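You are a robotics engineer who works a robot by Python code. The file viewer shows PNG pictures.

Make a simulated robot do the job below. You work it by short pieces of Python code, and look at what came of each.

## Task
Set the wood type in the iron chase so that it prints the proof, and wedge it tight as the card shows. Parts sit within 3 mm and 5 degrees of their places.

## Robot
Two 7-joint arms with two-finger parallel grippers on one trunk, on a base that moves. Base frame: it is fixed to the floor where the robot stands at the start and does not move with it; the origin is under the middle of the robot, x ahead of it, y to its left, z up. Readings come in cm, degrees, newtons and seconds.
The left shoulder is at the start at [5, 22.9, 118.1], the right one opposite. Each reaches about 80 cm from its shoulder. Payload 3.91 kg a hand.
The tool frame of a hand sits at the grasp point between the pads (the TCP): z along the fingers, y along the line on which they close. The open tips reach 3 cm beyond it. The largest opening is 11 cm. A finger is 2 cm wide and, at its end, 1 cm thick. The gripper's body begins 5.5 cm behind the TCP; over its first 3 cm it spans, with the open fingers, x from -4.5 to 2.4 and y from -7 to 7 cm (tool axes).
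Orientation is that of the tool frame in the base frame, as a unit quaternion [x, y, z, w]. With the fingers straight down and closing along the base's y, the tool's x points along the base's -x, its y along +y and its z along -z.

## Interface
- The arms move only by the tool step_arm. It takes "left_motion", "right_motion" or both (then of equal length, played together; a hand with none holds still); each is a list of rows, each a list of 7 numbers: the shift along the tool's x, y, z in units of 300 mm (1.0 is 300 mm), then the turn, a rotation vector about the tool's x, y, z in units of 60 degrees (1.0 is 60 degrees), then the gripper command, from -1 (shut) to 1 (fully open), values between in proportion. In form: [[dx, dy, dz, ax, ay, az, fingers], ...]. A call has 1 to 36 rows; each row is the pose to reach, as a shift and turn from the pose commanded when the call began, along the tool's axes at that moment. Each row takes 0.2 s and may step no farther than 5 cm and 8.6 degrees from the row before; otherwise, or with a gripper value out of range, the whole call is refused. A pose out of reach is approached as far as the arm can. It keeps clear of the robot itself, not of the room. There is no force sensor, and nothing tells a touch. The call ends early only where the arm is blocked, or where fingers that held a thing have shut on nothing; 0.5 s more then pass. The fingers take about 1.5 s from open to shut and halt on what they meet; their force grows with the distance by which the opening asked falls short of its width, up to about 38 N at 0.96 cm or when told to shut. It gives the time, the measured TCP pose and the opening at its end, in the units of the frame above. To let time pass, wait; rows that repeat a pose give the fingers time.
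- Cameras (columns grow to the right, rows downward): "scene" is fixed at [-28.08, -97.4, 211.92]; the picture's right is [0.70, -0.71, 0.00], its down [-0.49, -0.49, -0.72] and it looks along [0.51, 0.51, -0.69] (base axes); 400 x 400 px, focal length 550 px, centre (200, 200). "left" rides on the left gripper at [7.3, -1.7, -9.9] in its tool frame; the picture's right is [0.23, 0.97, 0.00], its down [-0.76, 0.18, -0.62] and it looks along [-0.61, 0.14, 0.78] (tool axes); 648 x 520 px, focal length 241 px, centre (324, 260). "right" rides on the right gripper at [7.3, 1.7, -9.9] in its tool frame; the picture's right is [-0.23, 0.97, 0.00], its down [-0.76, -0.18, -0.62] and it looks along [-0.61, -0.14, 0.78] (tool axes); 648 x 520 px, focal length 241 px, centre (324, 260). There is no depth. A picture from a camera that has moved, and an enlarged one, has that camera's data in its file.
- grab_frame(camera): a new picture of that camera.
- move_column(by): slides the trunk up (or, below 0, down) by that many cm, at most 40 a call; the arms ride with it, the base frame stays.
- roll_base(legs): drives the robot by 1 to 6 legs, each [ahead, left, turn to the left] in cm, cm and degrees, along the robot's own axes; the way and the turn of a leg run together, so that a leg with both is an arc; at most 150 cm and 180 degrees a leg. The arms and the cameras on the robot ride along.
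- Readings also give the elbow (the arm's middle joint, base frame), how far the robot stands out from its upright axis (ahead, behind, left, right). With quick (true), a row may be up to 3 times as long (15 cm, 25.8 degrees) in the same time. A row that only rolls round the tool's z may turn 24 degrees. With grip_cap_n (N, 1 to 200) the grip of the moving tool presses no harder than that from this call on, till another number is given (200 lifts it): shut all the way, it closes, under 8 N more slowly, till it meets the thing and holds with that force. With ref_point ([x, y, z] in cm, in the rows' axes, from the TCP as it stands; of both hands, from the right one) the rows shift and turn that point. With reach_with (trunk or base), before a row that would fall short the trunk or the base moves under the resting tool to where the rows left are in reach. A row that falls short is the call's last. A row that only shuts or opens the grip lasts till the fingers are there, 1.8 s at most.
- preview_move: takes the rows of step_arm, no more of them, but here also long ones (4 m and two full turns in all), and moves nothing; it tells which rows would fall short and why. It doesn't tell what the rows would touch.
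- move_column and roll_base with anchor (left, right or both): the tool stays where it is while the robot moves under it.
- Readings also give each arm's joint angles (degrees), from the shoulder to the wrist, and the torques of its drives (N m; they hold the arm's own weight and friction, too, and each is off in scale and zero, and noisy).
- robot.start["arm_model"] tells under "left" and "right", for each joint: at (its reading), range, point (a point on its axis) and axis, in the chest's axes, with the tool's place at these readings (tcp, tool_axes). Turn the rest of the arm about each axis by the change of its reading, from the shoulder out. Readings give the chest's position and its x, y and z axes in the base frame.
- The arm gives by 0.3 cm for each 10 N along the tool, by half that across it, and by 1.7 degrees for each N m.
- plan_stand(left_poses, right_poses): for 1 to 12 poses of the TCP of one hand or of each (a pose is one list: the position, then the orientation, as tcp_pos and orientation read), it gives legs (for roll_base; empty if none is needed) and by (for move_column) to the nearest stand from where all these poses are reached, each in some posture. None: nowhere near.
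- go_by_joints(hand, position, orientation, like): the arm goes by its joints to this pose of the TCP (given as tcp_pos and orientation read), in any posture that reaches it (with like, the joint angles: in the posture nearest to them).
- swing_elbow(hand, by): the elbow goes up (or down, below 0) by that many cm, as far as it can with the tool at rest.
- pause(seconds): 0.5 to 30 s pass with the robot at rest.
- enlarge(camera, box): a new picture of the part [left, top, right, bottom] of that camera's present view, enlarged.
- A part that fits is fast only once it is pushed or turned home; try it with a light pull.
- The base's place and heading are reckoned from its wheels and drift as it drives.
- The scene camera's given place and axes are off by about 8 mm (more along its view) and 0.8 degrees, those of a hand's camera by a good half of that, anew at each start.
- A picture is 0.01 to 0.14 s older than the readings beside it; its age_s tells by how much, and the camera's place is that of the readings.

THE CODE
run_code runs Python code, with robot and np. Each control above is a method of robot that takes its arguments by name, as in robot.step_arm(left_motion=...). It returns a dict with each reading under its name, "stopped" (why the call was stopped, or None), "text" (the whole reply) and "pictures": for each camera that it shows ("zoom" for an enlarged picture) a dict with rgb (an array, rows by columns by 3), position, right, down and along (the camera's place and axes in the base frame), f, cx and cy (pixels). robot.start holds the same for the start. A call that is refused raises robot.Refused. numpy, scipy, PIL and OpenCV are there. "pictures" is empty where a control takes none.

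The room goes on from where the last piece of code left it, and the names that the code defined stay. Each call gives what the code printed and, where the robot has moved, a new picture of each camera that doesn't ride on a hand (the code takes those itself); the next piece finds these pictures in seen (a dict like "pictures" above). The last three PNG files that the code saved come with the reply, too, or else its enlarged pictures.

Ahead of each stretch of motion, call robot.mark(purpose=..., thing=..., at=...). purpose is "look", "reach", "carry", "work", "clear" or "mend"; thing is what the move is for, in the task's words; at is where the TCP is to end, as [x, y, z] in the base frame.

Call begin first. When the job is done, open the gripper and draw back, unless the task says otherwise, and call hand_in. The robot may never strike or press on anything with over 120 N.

Request:
begin()

```text
The code runs in /workdir/runs/start0.
time_s: 0.0
left_tcp_pos: [45.72, 9.35, 118.94]
left_orientation: [0.0, 1.0, 0.001, 0.0]
left_width: 10.96
left_joint angles: [109.5, 25.1, -80.7, 86.0, -72.8, 108.2, -114.9]
left_joint torques: [14.94, -0.74, 6.66, -2.19, 0.12, 0.13, -0.06]
left_elbow: [32.09, 34.39, 128.06]
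right_tcp_pos: [37.7, -29.69, 111.06]
right_orientation: [0.0, 1.0, 0.0, 0.0]
right_width: 10.99
right_joint angles: [-23.3, 125.4, 31.5, 116.5, -59.4, 79.1, -139.7]
right_joint torques: [8.28, 6.32, 4.52, -3.88, -0.03, -0.05, 0.09]
right_elbow: [13.85, -47.92, 134.74]
trunk travel left (down, up): [-40.1, 10.2]
robot x, y, heading: [-0.06, 0.15, 0.1]
stands out: [50.3, 29.5, 40.8, 55.0]
chest position: [0.03, -0.03, 118.13]
chest axes: [[1.0, 0.0, 0.0], [0.0, 1.0, 0.0], [0.0, 0.0, 1.0]]
at 0 s; pictures: scene
```

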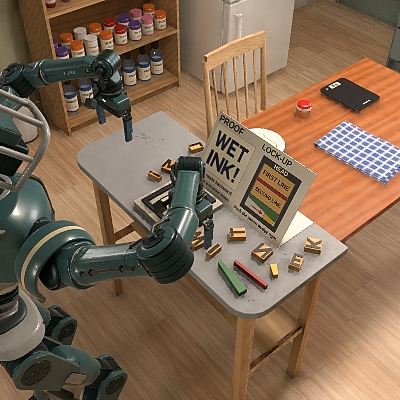

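```python
from PIL import Image
import json
print(robot.start.keys())
print(robot.start['arm_model'])
def sv(p,n,s=1):
    im=Image.fromarray(p['rgb'])
    if s!=1: im=im.resize((int(im.width*s),int(im.height*s)),Image.LANCZOS)
    im.save(n)
z=robot.enlarge(camera='scene',box=[190,100,330,260])
print(z['pictures']['zoom']['rgb'].shape,{k:v for k,v in z['pictures']['zoom'].items() if k!='rgb'})
sv(z['pictures']['zoom'],'a.png')
L0=robot.grab_frame(camera='left')['pictures']['left']; sv(L0,'l.png',1.5)
R0=robot.grab_frame(camera='right')['pictures']['right']; sv(R0,'r.png',1.5)
```

```text
dict_keys(['stopped', 'text', 'time_s', 'left_tcp_pos', 'left_orientation', 'left_width', 'left_joint angles', 'left_joint torques', 'left_elbow', 'right_tcp_pos', 'right_orientation', 'right_width', 'right_joint angles', 'right_joint torques', 'right_elbow', 'trunk travel left (down, up)', 'robot x, y, heading', 'stands out', 'chest position', 'chest axes', 'pictures', 'arm_model'])
{'left': {'at': [109.47, 25.12, -80.7, 85.99, -72.81, 108.21, -114.9], 'range': [[-66.0, 170.0], [-23.0, 147.0], [-147.0, 147.0], [2.0, 144.0], [-164.0, 164.0], [-115.0, 115.0], [-172.0, 172.0]], 'point': [[5.0, 16.46, 0.0], [5.0, 22.9, 0.0], [12.94, 26.85, 2.81], [32.14, 34.27, 9.94], [37.64, 26.98, 13.5], [45.8, 9.4, 19.88], [45.8, 9.4, 14.38]], 'axis': [[0.0, -1.0, 0.0], [-0.3334, 0.0, 0.9428], [-0.8536, -0.4246, -0.3018], [0.3937, -0.1464, -0.9075], [-0.4, 0.8616, -0.3125], [0.907, 0.421, -0.0001], [0.0001, 0.0001, 1.0]], 'slides': [False, False, False, False, False, False, False], 'tcp': [45.8, 9.4, 0.88], 'tool_axes': [[-1.0, -0.0001, 0.0001], [-0.0001, 1.0, -0.0001], [-0.0001, -0.0001, -1.0]]}, 'right': {'at': [-23.35, 125.41, 31.53, 116.51, -59.43, 79.06, -139.65], 'range': [[-66.0, 170.0], [-23.0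, 147.0], [-147.0, 147.0], [2.0, 144.0], [-164.0, 164.0], [-115.0, 115.0], [-172.0, 172.0]], 'point': [[5.0, -16.46, 0.0], [5.0, -22.9, 0.0], [7.14, -30.48, 4.95], [14.02, -47.56, 16.6], [22.47, -42.65, 15.78], [37.75, -29.7, 11.91], [37.75, -29.7, 6.41]], 'axis': [[0.0, -1.0, 0.0], [-0.9181, 0.0, 0.3963], [0.2296, -0.8151, 0.5319], [-0.2048, 0.4938, 0.8451], [0.7489, 0.635, -0.1895], [-0.6468, 0.7627, -0.0005], [0.0006, -0.0002, -1.0]], 'slides': [False, False, False, False, False, False, False], 'tcp': [37.76, -29.7, -7.09], 'tool_axes': [[-1.0, 0.0008, -0.0006], [0.0008, 1.0, -0.0002], [0.0006, -0.0002, -1.0]]}}
(400, 400, 3) {'position': array([-28.08, -97.4 , 211.92]), 'right': array([ 0.7021, -0.7121,  0.    ]), 'down': array([-0.4936, -0.4867, -0.7207]), 'along': array([ 0.5132,  0.506 , -0.6932]), 'f': 1373.7, 'cx': 50.0, 'cy': 250.0, 'age_s': 0.113}
at 0 s; pictures: a.png, l.png, r.png
```

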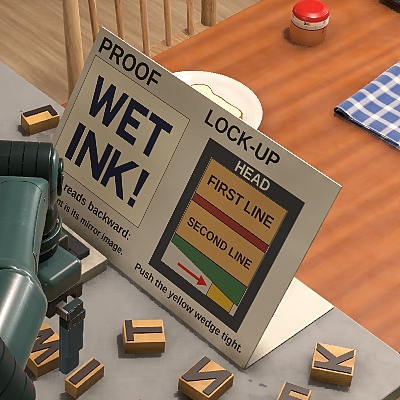

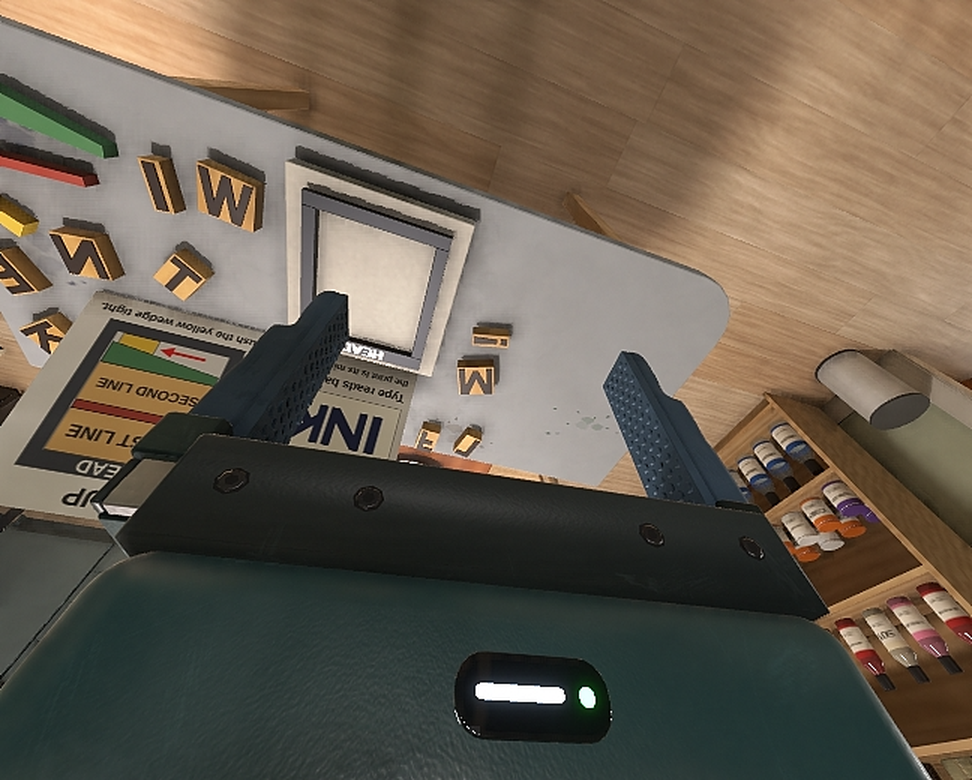

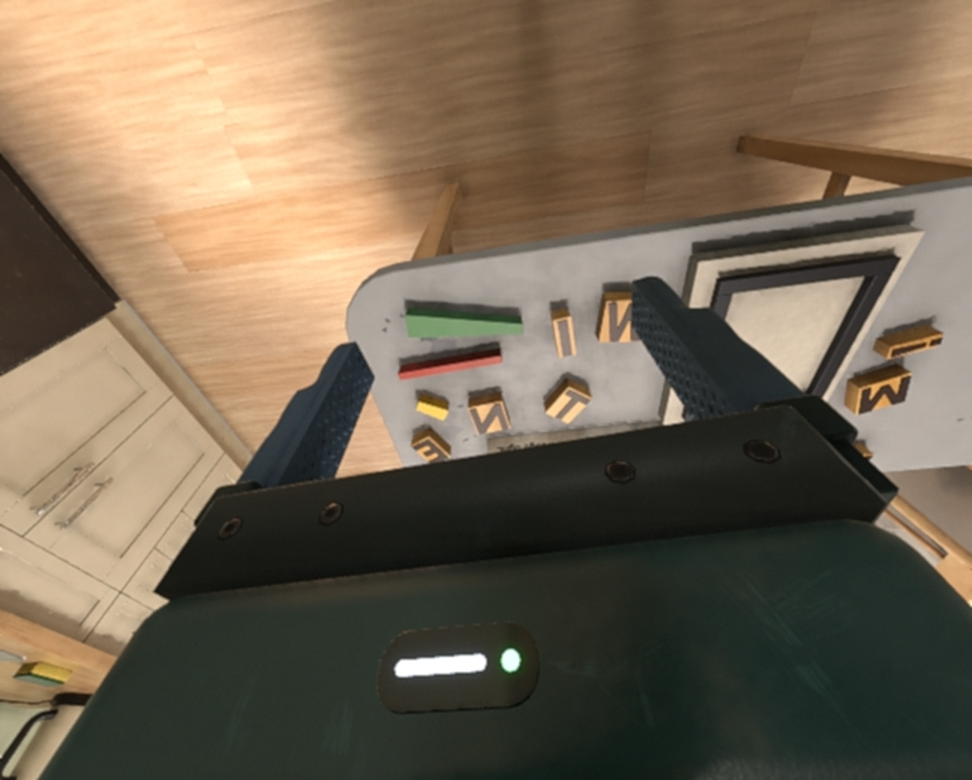

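```python
def zoom(cam,box,name=None,rot=False,s=1):
    z=robot.enlarge(camera=cam,box=box)['pictures']['zoom']
    if name:
        im=Image.fromarray(z['rgb'])
        if s!=1: im=im.resize((int(im.width*s),int(im.height*s)),Image.LANCZOS)
        if rot: im=im.rotate(180)
        im.save(name)
    return z
z=zoom('left',[0,180,180,360],'a.png',True,1.5);print(z['rgb'].shape)
z=zoom('left',[160,190,320,330],'b.png',True,1.5)
z=zoom('scene',[200,160,300,250],'c.png',False,2)
```

```text
(520, 648, 3)
at 0 s; pictures: a.png, b.png, c.png
```

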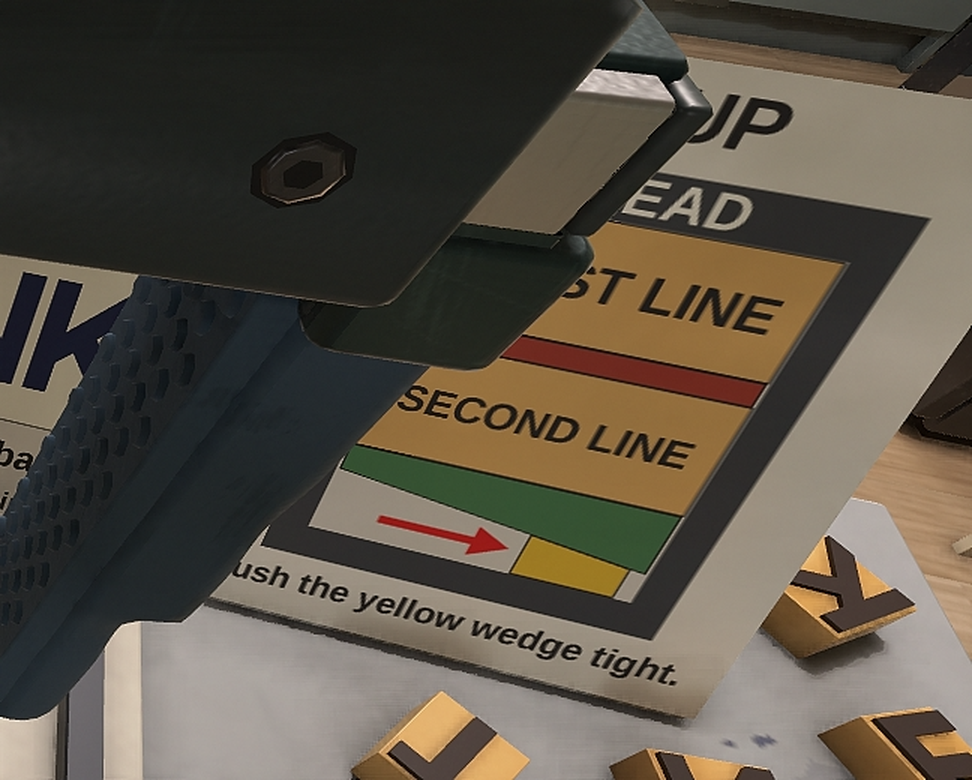

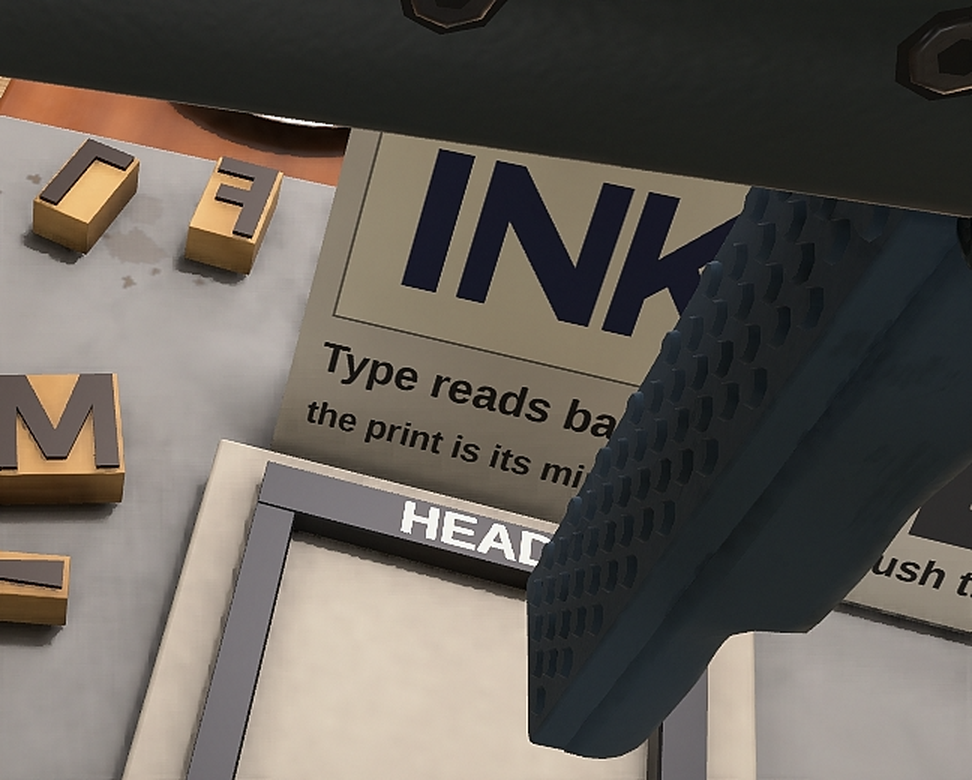

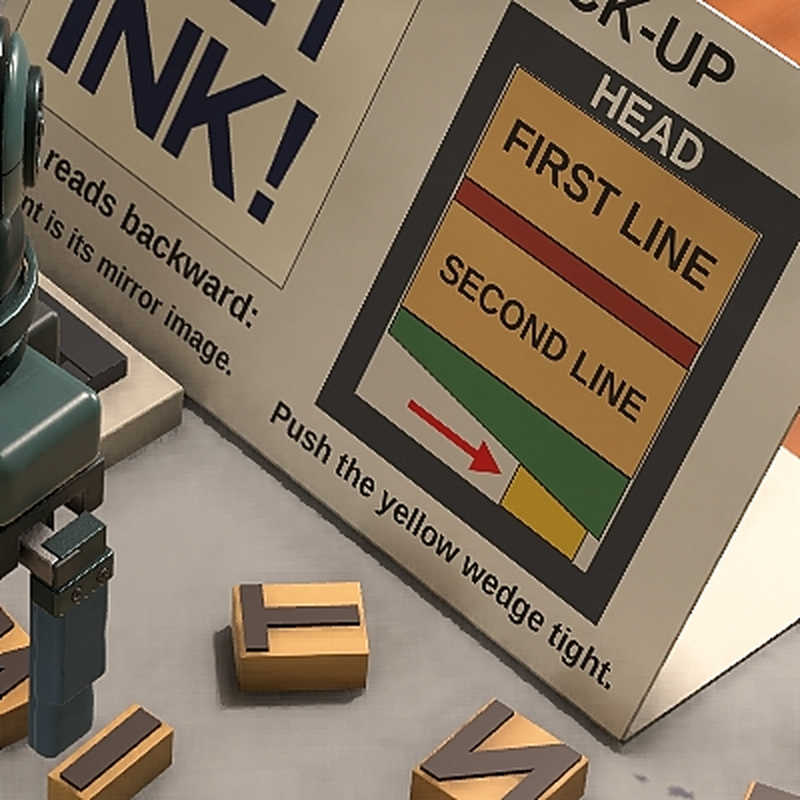

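```python
Z1=zoom('left',[0,40,190,240],'a.png',False,1.5)
Z2=zoom('right',[250,170,440,320],'b.png',False,1.5)
Z3=zoom('scene',[185,205,335,315],'c.png',False,2.5)
for z in (Z1,Z2,Z3,L0,R0): print({k:v for k,v in z.items() if k!='rgb'})
```

```text
{'position': array([ 38.46,   7.75, 129.03]), 'right': array([-2.278e-01,  9.737e-01,  6.000e-04]), 'down': array([0.7625, 0.178 , 0.622 ]), 'along': array([ 0.6055,  0.1422, -0.783 ]), 'f': 627.5, 'cx': 842.4, 'cy': 572.0, 'age_s': 0.02}
{'position': array([ 30.51, -27.86, 120.77]), 'right': array([ 2.282e-01,  9.736e-01, -3.000e-04]), 'down': array([ 0.7601, -0.178 ,  0.6249]), 'along': array([ 0.6083, -0.1429, -0.7807]), 'f': 823.2, 'cx': 252.4, 'cy': 311.2, 'age_s': 0.036}
{'position': array([-28.08, -97.4 , 211.92]), 'right': array([ 0.7021, -0.7121,  0.    ]), 'down': array([-0.4936, -0.4867, -0.7207]), 'along': array([ 0.5132,  0.506 , -0.6932]), 'f': 1465.3, 'cx': 40.0, 'cy': 40.0, 'age_s': 0.113}
{'position': array([ 38.46,   7.75, 129.03]), 'right': array([-2.278e-01,  9.737e-01,  6.000e-04]), 'down': array([0.7625, 0.178 , 0.622 ]), 'along': array([ 0.6055,  0.1422, -0.783 ]), 'f': 241.4, 'cx': 324.0, 'cy': 260.0, 'age_s': 0.02}
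{'position': array([ 30.51, -27.86, 120.77]), 'right': array([ 2.282e-01,  9.736e-01, -3.000e-04]), 'down': array([ 0.7601, -0.178 ,  0.6249]), 'along': array([ 0.6083, -0.1429, -0.7807]), 'f': 241.4, 'cx': 324.0, 'cy': 260.0, 'age_s': 0.036}
at 0 s; pictures: a.png, b.png, c.png
```

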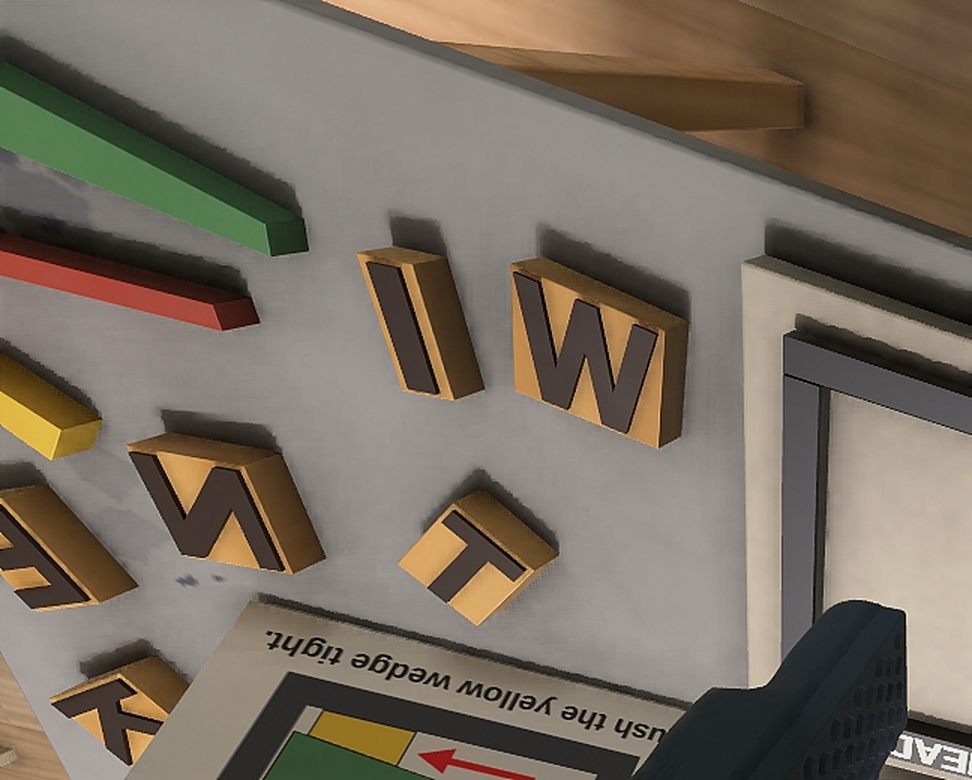

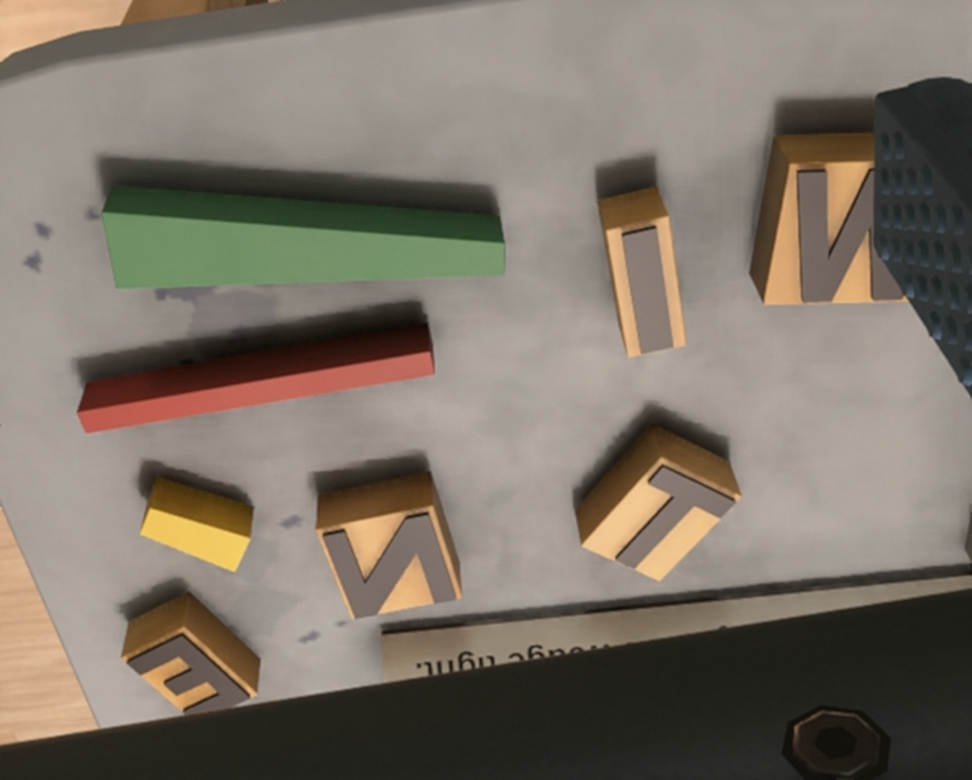

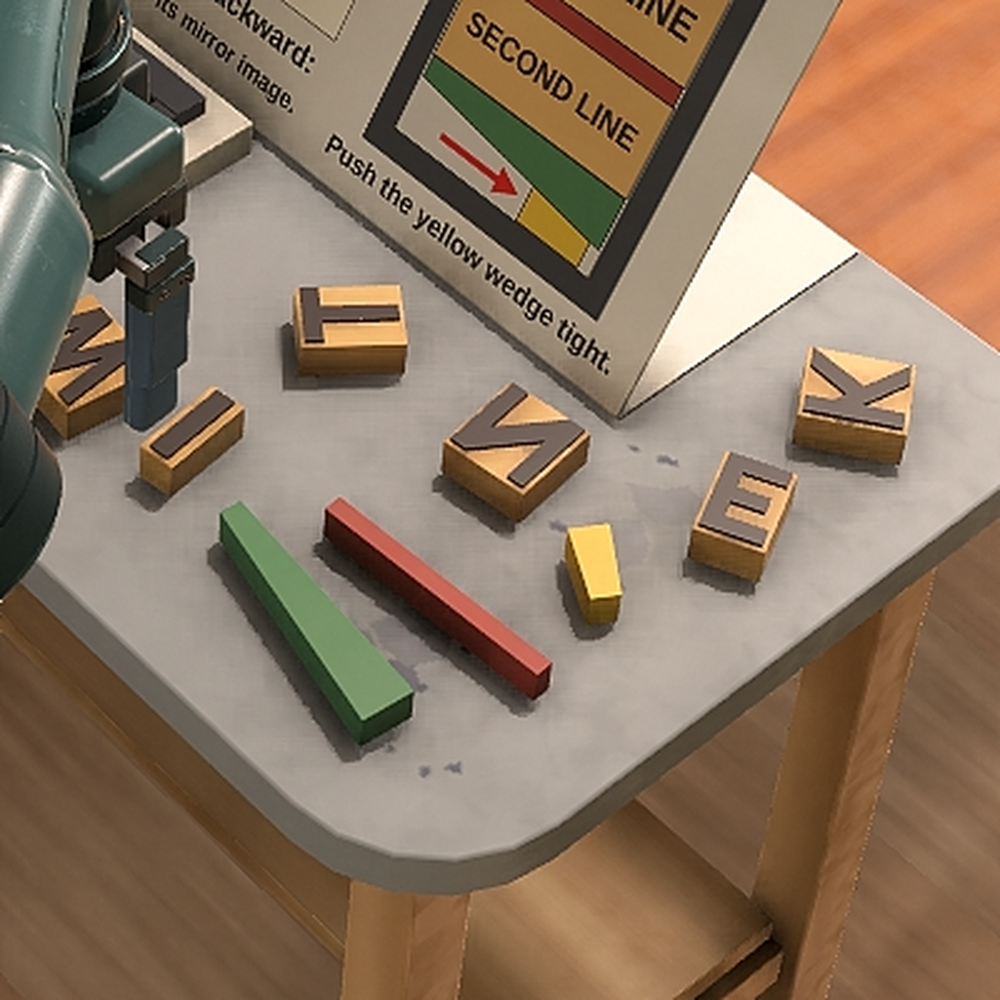

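```python
import cv2
from scipy.spatial.transform import Rotation as Rot
def ray(c,u,v):
    d=np.array(c['along'])+np.array(c['right'])*(u-c['cx'])/c['f']+np.array(c['down'])*(v-c['cy'])/c['f']
    return np.array(c['position'],float),d/np.linalg.norm(d)
def proj(c,P):
    d=np.asarray(P,float)-c['position']
    w=d@c['along']
    return np.stack([c['cx']+c['f']*(d@c['right'])/w,c['cy']+c['f']*(d@c['down'])/w],-1)
def onz(c,u,v,z):
    o,d=ray(c,u,v); return o+d*(z-o[2])/d[2]
def tri(obs):
    A=np.zeros((3,3));b=np.zeros(3);rs=[]
    for c,u,v in obs:
        o,d=ray(c,u,v);M=np.eye(3)-np.outer(d,d);A+=M;b+=M@o;rs.append((o,M))
    P=np.linalg.solve(A,b)
    return P,[round(float(np.linalg.norm(M@(P-o))),2) for o,M in rs]
np.set_printoptions(precision=2,suppress=True)
pts={'g1':[(266,224),(503,243),(220,513)],'g2':[(271,256),(505,273),(238,501)],'r1':[(214,303),(432,352),(325,507)],'r2':[(222,331),(434,373),(338,497)],
't1':[(399,563),(583,545),(407,345)],'t2':[(477,625),(659,580),(401,286)],'t3':[(452,504),(661,459),(298,344)],'t4':[(532,567),(741,496),(294,287)]}
for k,(a,b,c) in pts.items():
    o=[(Z1,a[0]/1.5,a[1]/1.5),(Z2,b[0]/1.5,b[1]/1.5),(Z3,c[0]/2.5,c[1]/2.5)]
    print(k,tri(o),tri(o[:2]))
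Z4=zoom('left',[180,90,360,270],'a.png',False,1.5)
Z5=zoom('right',[430,130,648,310],'b.png',False,1.5)
Z6=zoom('scene',[120,130,230,240],'c.png',False,2.5)
```

```text
g1 (array([ 49.97, -28.16,  86.18]), [0.36, 0.37, 0.2]) (array([ 50.19, -28.44,  85.7 ]), [0.29, 0.29])
g2 (array([ 51.01, -28.29,  86.26]), [0.39, 0.37, 0.21]) (array([ 51.25, -28.56,  85.8 ]), [0.32, 0.32])
r1 (array([ 53.42, -31.21,  86.21]), [0.28, 0.33, 0.15]) (array([ 53.62, -31.46,  85.8 ]), [0.25, 0.25])
r2 (array([ 54.32, -31.27,  86.22]), [0.4, 0.39, 0.2]) (array([ 54.62, -31.6 ,  85.72]), [0.32, 0.32])
t1 (array([ 63.28, -27.42,  86.25]), [0.31, 0.34, 0.14]) (array([ 63.52, -27.61,  85.92]), [0.28, 0.28])
t2 (array([ 65.85, -24.77,  86.23]), [0.28, 0.37, 0.16]) (array([ 66.07, -24.94,  85.9 ]), [0.29, 0.29])
t3 (array([ 59.58, -24.07,  86.53]), [0.35, 0.43, 0.25]) (array([ 59.93, -24.35,  86.01]), [0.3, 0.3])
t4 (array([ 62.08, -21.42,  86.41]), [0.23, 0.39, 0.23]) (array([ 62.31, -21.61,  85.99]), [0.25, 0.25])
at 0 s; pictures: a.png, b.png, c.png
```

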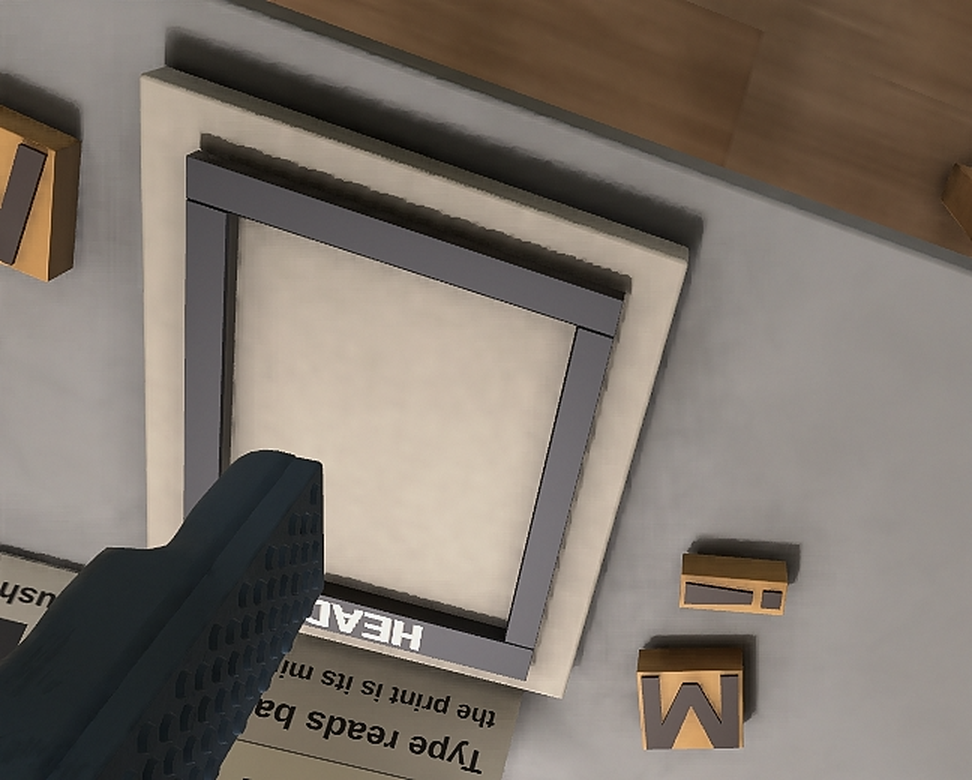

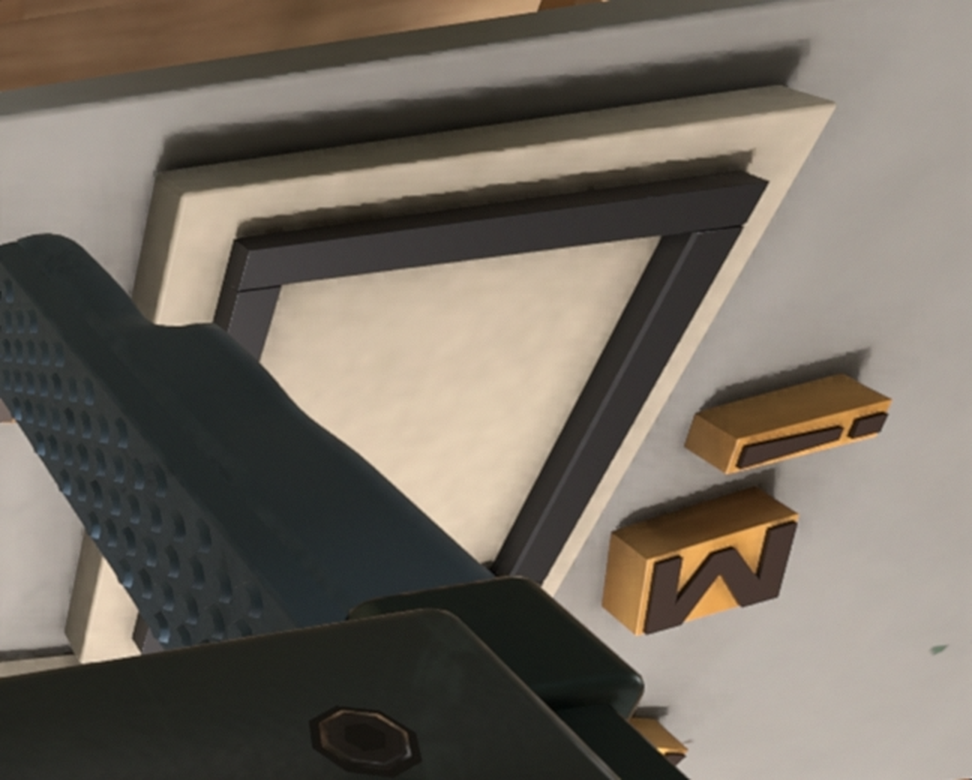

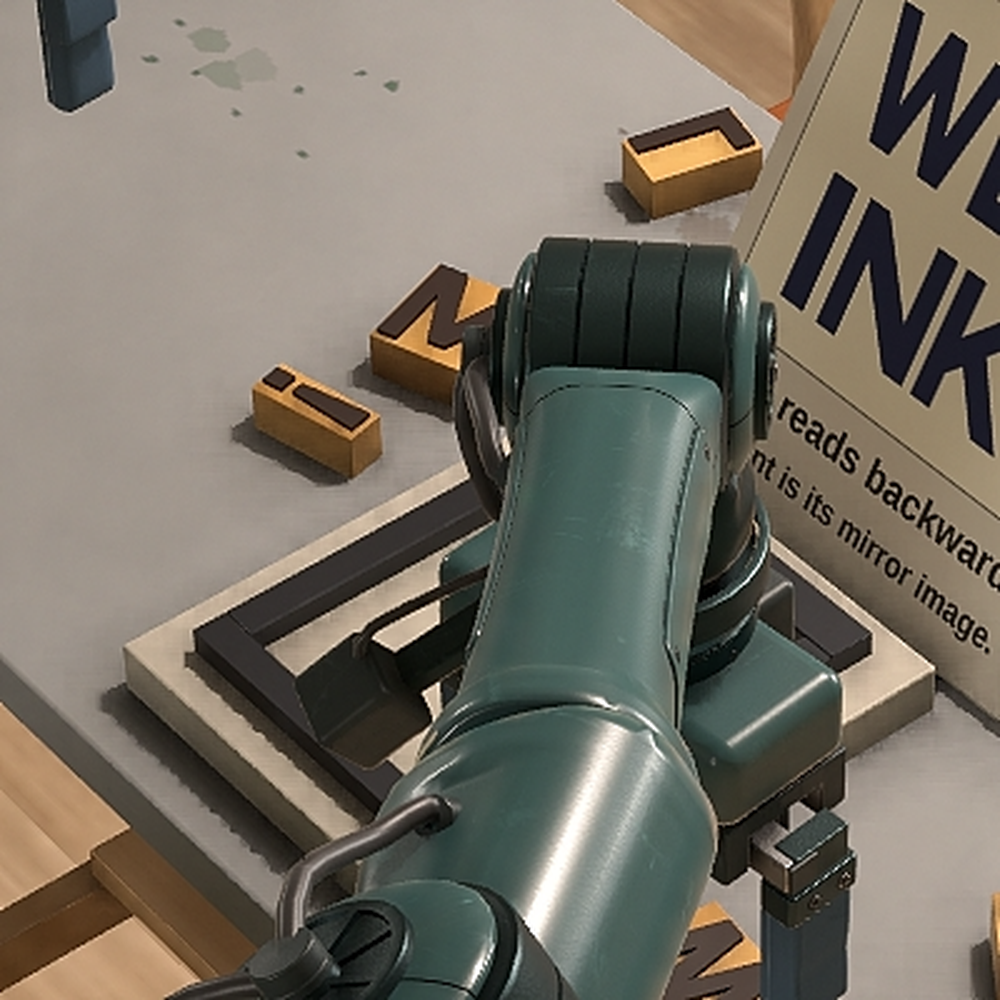

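```python
def ortho(cs,z,x0,x1,y0,y1,s=20,grid=5,name=None):
    # picture up = +x, picture right = -y
    if isinstance(cs,dict): cs=[cs]
    H=int((x1-x0)*s);W=int((y1-y0)*s)
    X=x1-(np.arange(H)+.5)/s;Y=y1-(np.arange(W)+.5)/s
    P=np.stack(list(np.meshgrid(X,Y,indexing='ij'))+[np.full((H,W),z)],-1)
    out=np.zeros((H,W,3),np.uint8)
    for c in cs:
        uv=proj(c,P).astype(np.float32)-0.5
        im=cv2.remap(c['rgb'],uv[...,0],uv[...,1],cv2.INTER_CUBIC)
        h,w=c['rgb'].shape[:2]
        m=(uv[...,0]>=1)&(uv[...,0]<w-2)&(uv[...,1]>=1)&(uv[...,1]<h-2)
        out[m]=im[m]
    if grid:
        o=out.copy()
        for x in np.arange(np.ceil(x0/grid)*grid,x1,grid):
            r=int((x1-x)*s);cv2.line(o,(0,r),(W,r),(0,255,255),1)
        for y in np.arange(np.ceil(y0/grid)*grid,y1,grid):
            r=int((y1-y)*s);cv2.line(o,(r,0),(r,H),(0,255,255),1)
        out=cv2.addWeighted(out,.75,o,.25,0)
        for x in np.arange(np.ceil(x0/grid)*grid,x1,grid):
            cv2.putText(out,'%g'%x,(2,int((x1-x)*s)-2),0,.45,(255,255,0),1)
        for y in np.arange(np.ceil(y0/grid)*grid,y1,grid):
            cv2.putText(out,'%g'%y,(int((y1-y)*s)+2,12),0,.45,(255,255,0),1)
    if name: Image.fromarray(out).save(name)
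    return out
pts={'chase near-left outer':[(624,298),(768,181),(195,632)],'chase near-left inner':[(577,327),(695,231),(262,631)],'stone nl':[(687,261),(835,103),(125,645)],
'!1':[(680,607),(727,472),(382,417)],'!2':[(783,614),(882,432),(285,362)],'!3':[(786,582),(891,400),(251,385)],'!4':[(681,574),(735,439),(351,443)],'!b':[(786,561),(850,375),(253,420)],'!b2':[(684,553),(695,413),(351,480)],'stonebot':[(686,247),(785,85),(128,686)]}
for k,(a,b,c) in pts.items():
    o=[(Z4,a[0]/1.5,a[1]/1.5),(Z5,b[0]/1.5,b[1]/1.5),(Z6,c[0]/2.5,c[1]/2.5)]
    print(k,tri(o),tri(o[:2]))
ortho([L0,Z1,Z4],86.1,35,85,-50,30,13,5,'a.png');
ortho([R0,Z2,Z5],86.1,35,85,-55,25,13,5,'b.png');
S0=robot.start['pictures']['scene']
ortho([S0,Z3,Z6],86.1,35,85,-55,25,13,5,'c.png');
```

```text
chase near-left outer (array([50.55,  6.94, 87.35]), [0.16, 0.41, 0.33]) (array([50.58,  6.93, 86.98]), [0.23, 0.23])
chase near-left inner (array([52.05,  5.33, 87.36]), [0.13, 0.55, 0.44]) (array([51.98,  5.35, 86.99]), [0.31, 0.31])
stone nl (array([48.96,  9.05, 86.28]), [0.18, 0.48, 0.4]) (array([48.99,  9.05, 85.8 ]), [0.25, 0.25])
!1 (array([64.16, 12.01, 86.06]), [0.26, 0.46, 0.27]) (array([64.16, 11.99, 85.85]), [0.34, 0.34])
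!2 (array([63.41, 16.87, 86.19]), [0.21, 0.55, 0.4]) (array([63.32, 16.87, 85.98]), [0.36, 0.36])
!3 (array([61.69, 16.56, 86.24]), [0.21, 0.46, 0.41]) (array([61.76, 16.55, 85.87]), [0.27, 0.27])
!4 (array([62.4 , 11.68, 86.06]), [0.26, 0.41, 0.28]) (array([62.49, 11.67, 85.78]), [0.3, 0.3])
!b (array([61.58, 16.58, 84.49]), [0.16, 0.46, 0.42]) (array([61.62, 16.59, 84.12]), [0.25, 0.25])
!b2 (array([62.36, 11.75, 84.13]), [0.23, 0.4, 0.3]) (array([62.46, 11.74, 83.8 ]), [0.27, 0.27])
stonebot (array([48.85,  8.95, 84.49]), [0.23, 0.43, 0.3]) (array([48.89,  8.96, 84.1 ]), [0.28, 0.28])
at 0 s; pictures: a.png, b.png, c.png
```

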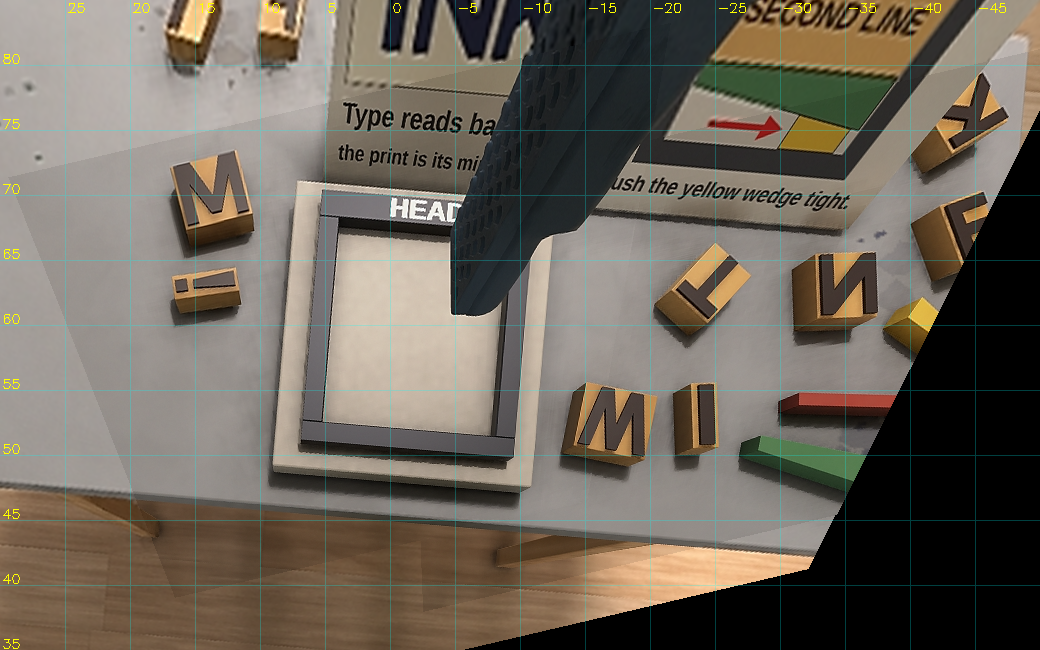

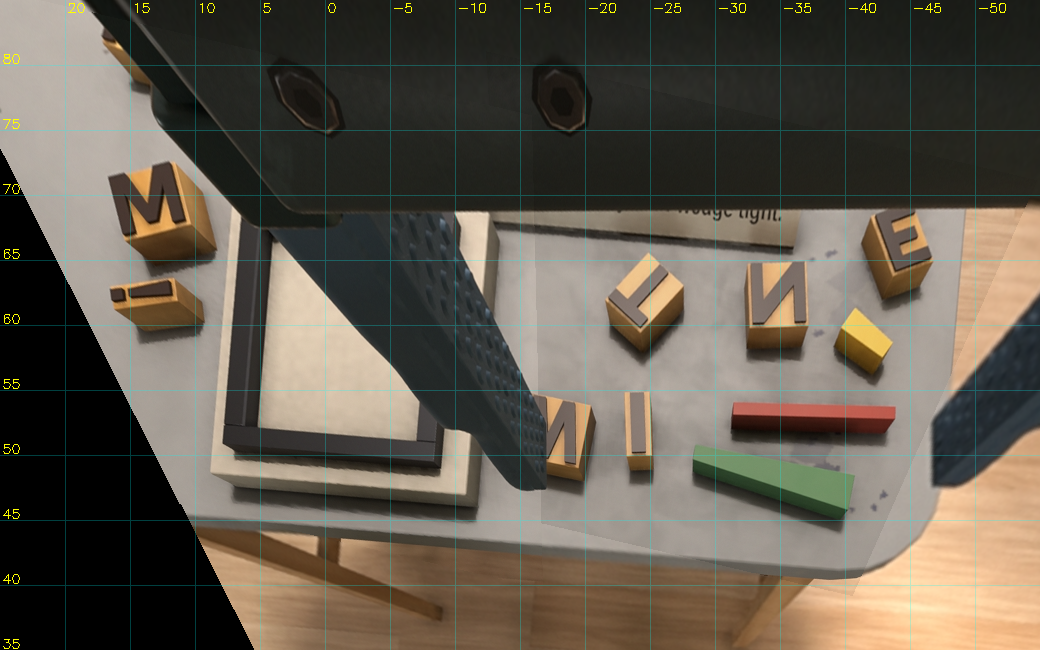

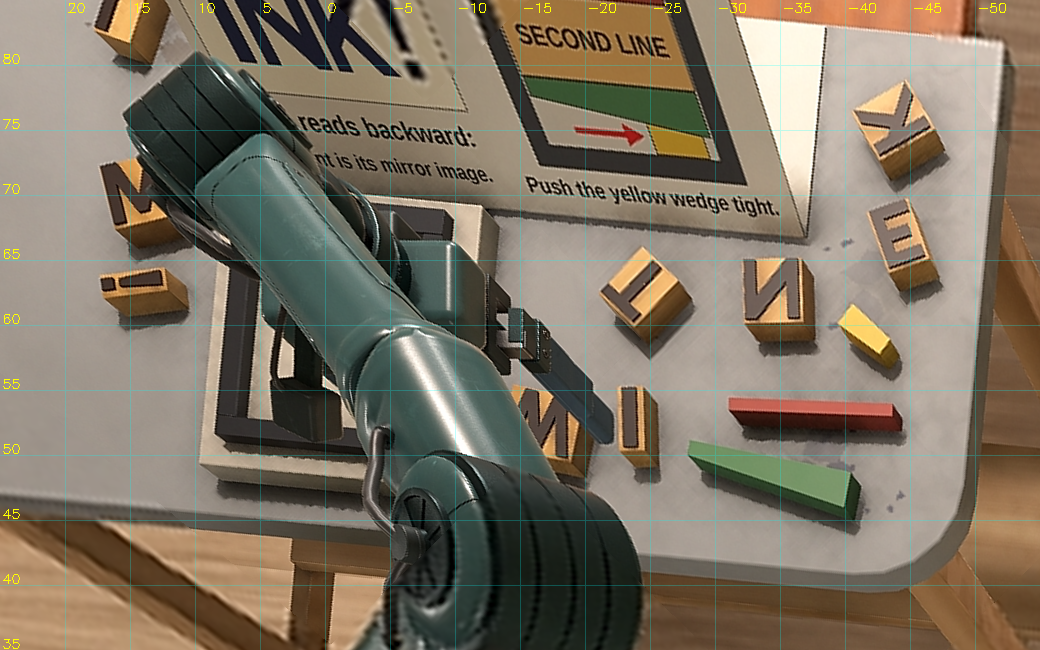

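```python
def zoom_at(cam,c,P,half=43,name=None,s=1):
    u,v=proj(c,P); h,w=c['rgb'].shape[:2]
    hw=half*w/h
    u=min(max(u,hw),w-hw);v=min(max(v,half),h-half)
    return zoom(cam,[int(round(u-hw)),int(round(v-half)),int(round(u+hw)),int(round(v+half))],name,False,s)
def tiles(cam,c,x0,x1,y0,y1,z=86.5,half=65):
    h,w=c['rgb'].shape[:2]; hw=int(round(half*w/h))
    P=np.array([[x,y,z] for x in np.linspace(x0,x1,25) for y in np.linspace(y0,y1,25)])
    uv=proj(c,P); ok=(uv[:,0]>0)&(uv[:,0]<w)&(uv[:,1]>0)&(uv[:,1]<h)&((P-c['position'])@c['along']>1); uv=uv[ok]
    out=[]
    u0,v0=uv.min(0);u1,v1=uv.max(0)
    nu=max(1,int(np.ceil((u1-u0)/(2*hw-8))));nv=max(1,int(np.ceil((v1-v0)/(2*half-8))))
    for i in range(nu):
        for j in range(nv):
            u=(u0+u1)/2+(i-(nu-1)/2)*(2*hw-8);v=(v0+v1)/2+(j-(nv-1)/2)*(2*half-8)
            if not ((abs(uv[:,0]-u)<hw)&(abs(uv[:,1]-v)<half)).any(): continue
            u=int(min(max(u,hw),w-hw));v=int(min(max(v,half),h-half))
            out.append(zoom(cam,[u-hw,v-half,u+hw,v+half]))
    return out
TL0=tiles('left',L0,45,78,-48,20,half=45)
TR0=tiles('right',R0,44,72,-48,20,half=45)
TS0=tiles('scene',S0,44,80,-48,20,half=34)
print(len(TL0),len(TR0),len(TS0))
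ortho(TL0,87.1,47,72,-14,11,40,5,'a.png');
Z7=zoom('scene',[0,200,330,400],'b.png',False,2.5)
Z8=zoom('scene',[180,100,340,260],'c.png',False,2.5)
```

```text
14 14 10
at 0 s; pictures: a.png, b.png, c.png
```

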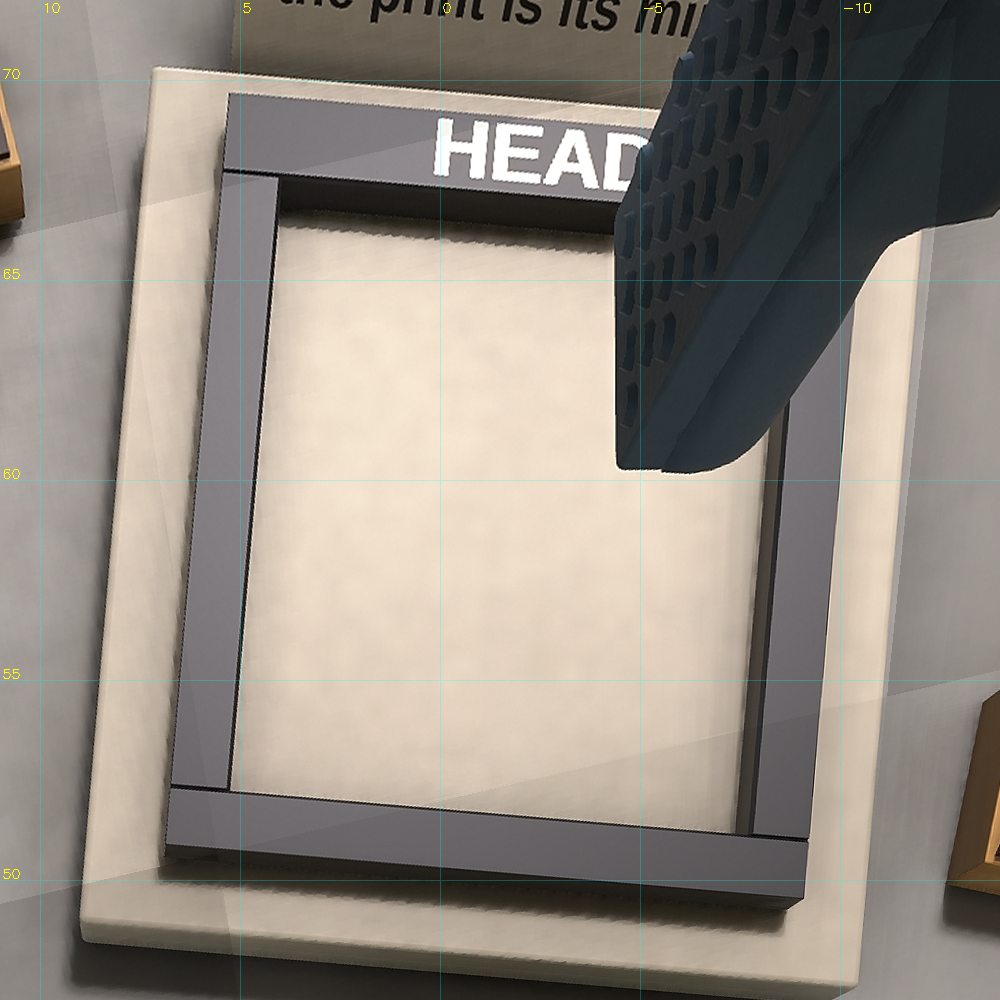

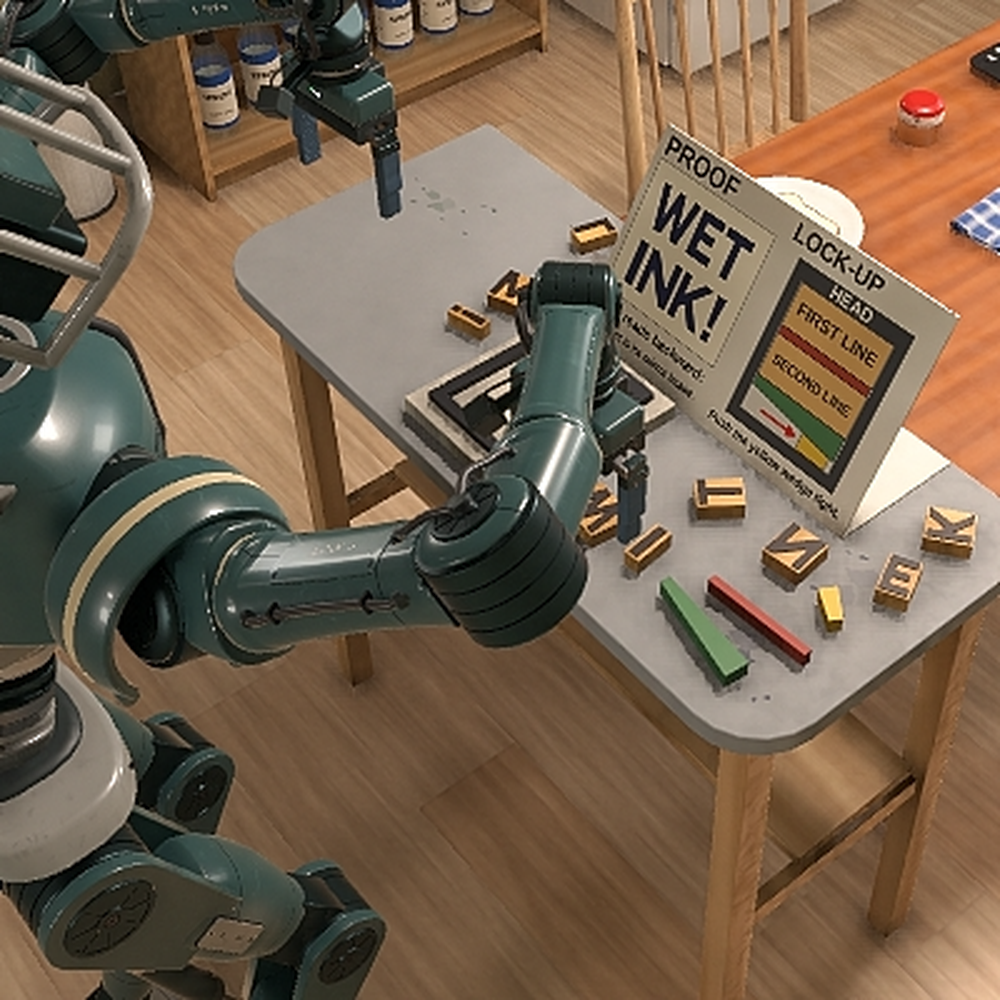

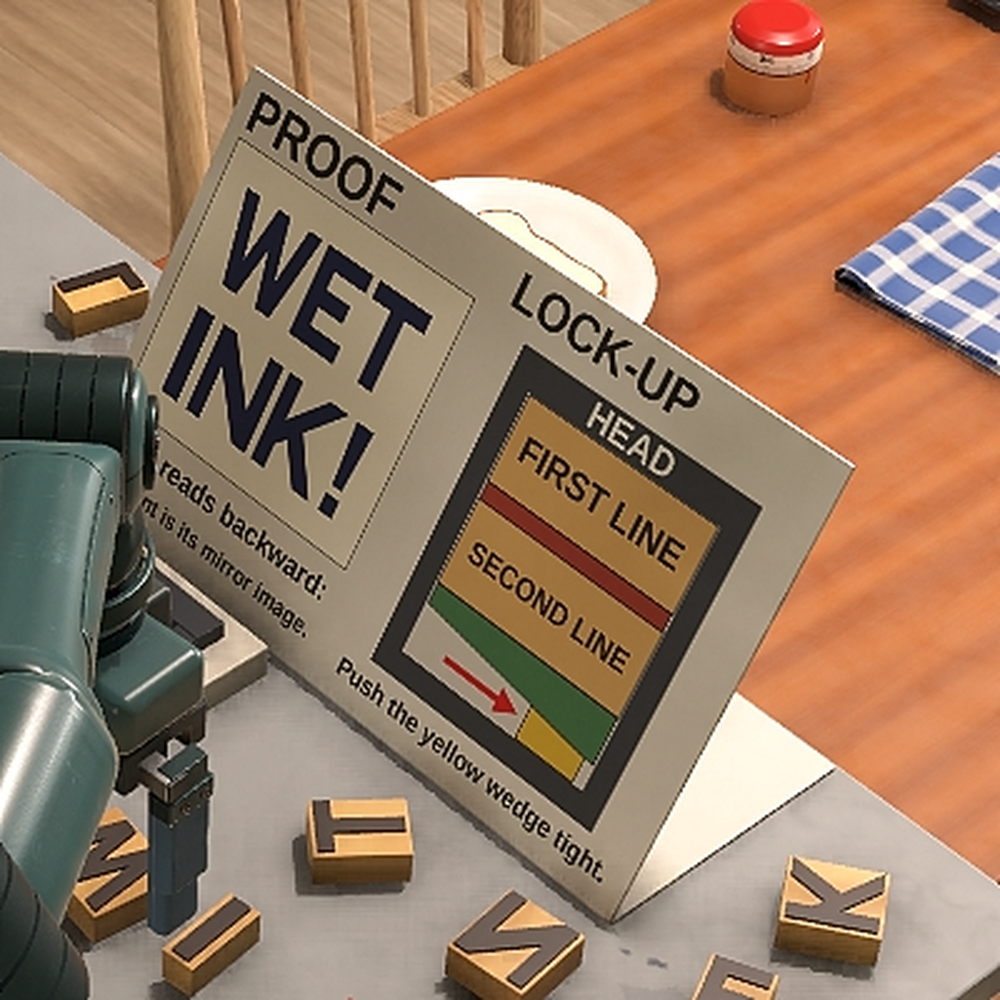

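```python
ortho(TL0,86.1,46,68,-39,-12,38,5,'a.png');
ortho(TR0,86.1,44,70,-48,-20,36,5,'b.png');
ortho(TS0,86.1,44,80,-49,-20,28,5,'c.png');
# card
br=onz(Z8,612/2.5,920/2.5,84.2);print('card br',br)
a=np.radians(-4.6);ux=np.array([np.cos(a),np.sin(a),0]);uy=np.array([-np.sin(a),np.cos(a),0])
o,d=ray(Z8,853/2.5,468/2.5);t=((br-o)@uy)/(d@uy);tr=o+t*d;print('card tr',tr,np.degrees(np.arctan2((tr-br)@ux,tr[2]-br[2])))
print('card tl',onz(Z8,255/2.5,68/2.5,tr[2]))
print('knee',onz(Z7,385/2.5,950/2.5,45),onz(Z7,385/2.5,950/2.5,40),'leg',onz(Z7,358/2.5,682/2.5,0))
```

```text
card br [ 68.39 -35.97  84.2 ]
card tr [ 81.48 -37.02 106.26] 30.76692654172403
card tl [ 85.56   4.9  106.26]
knee [ 17.54 -19.11  45.  ] [ 18.91 -16.76  40.  ] leg [55.69 39.38  0.  ]
at 0 s; pictures: a.png, b.png, c.png
```

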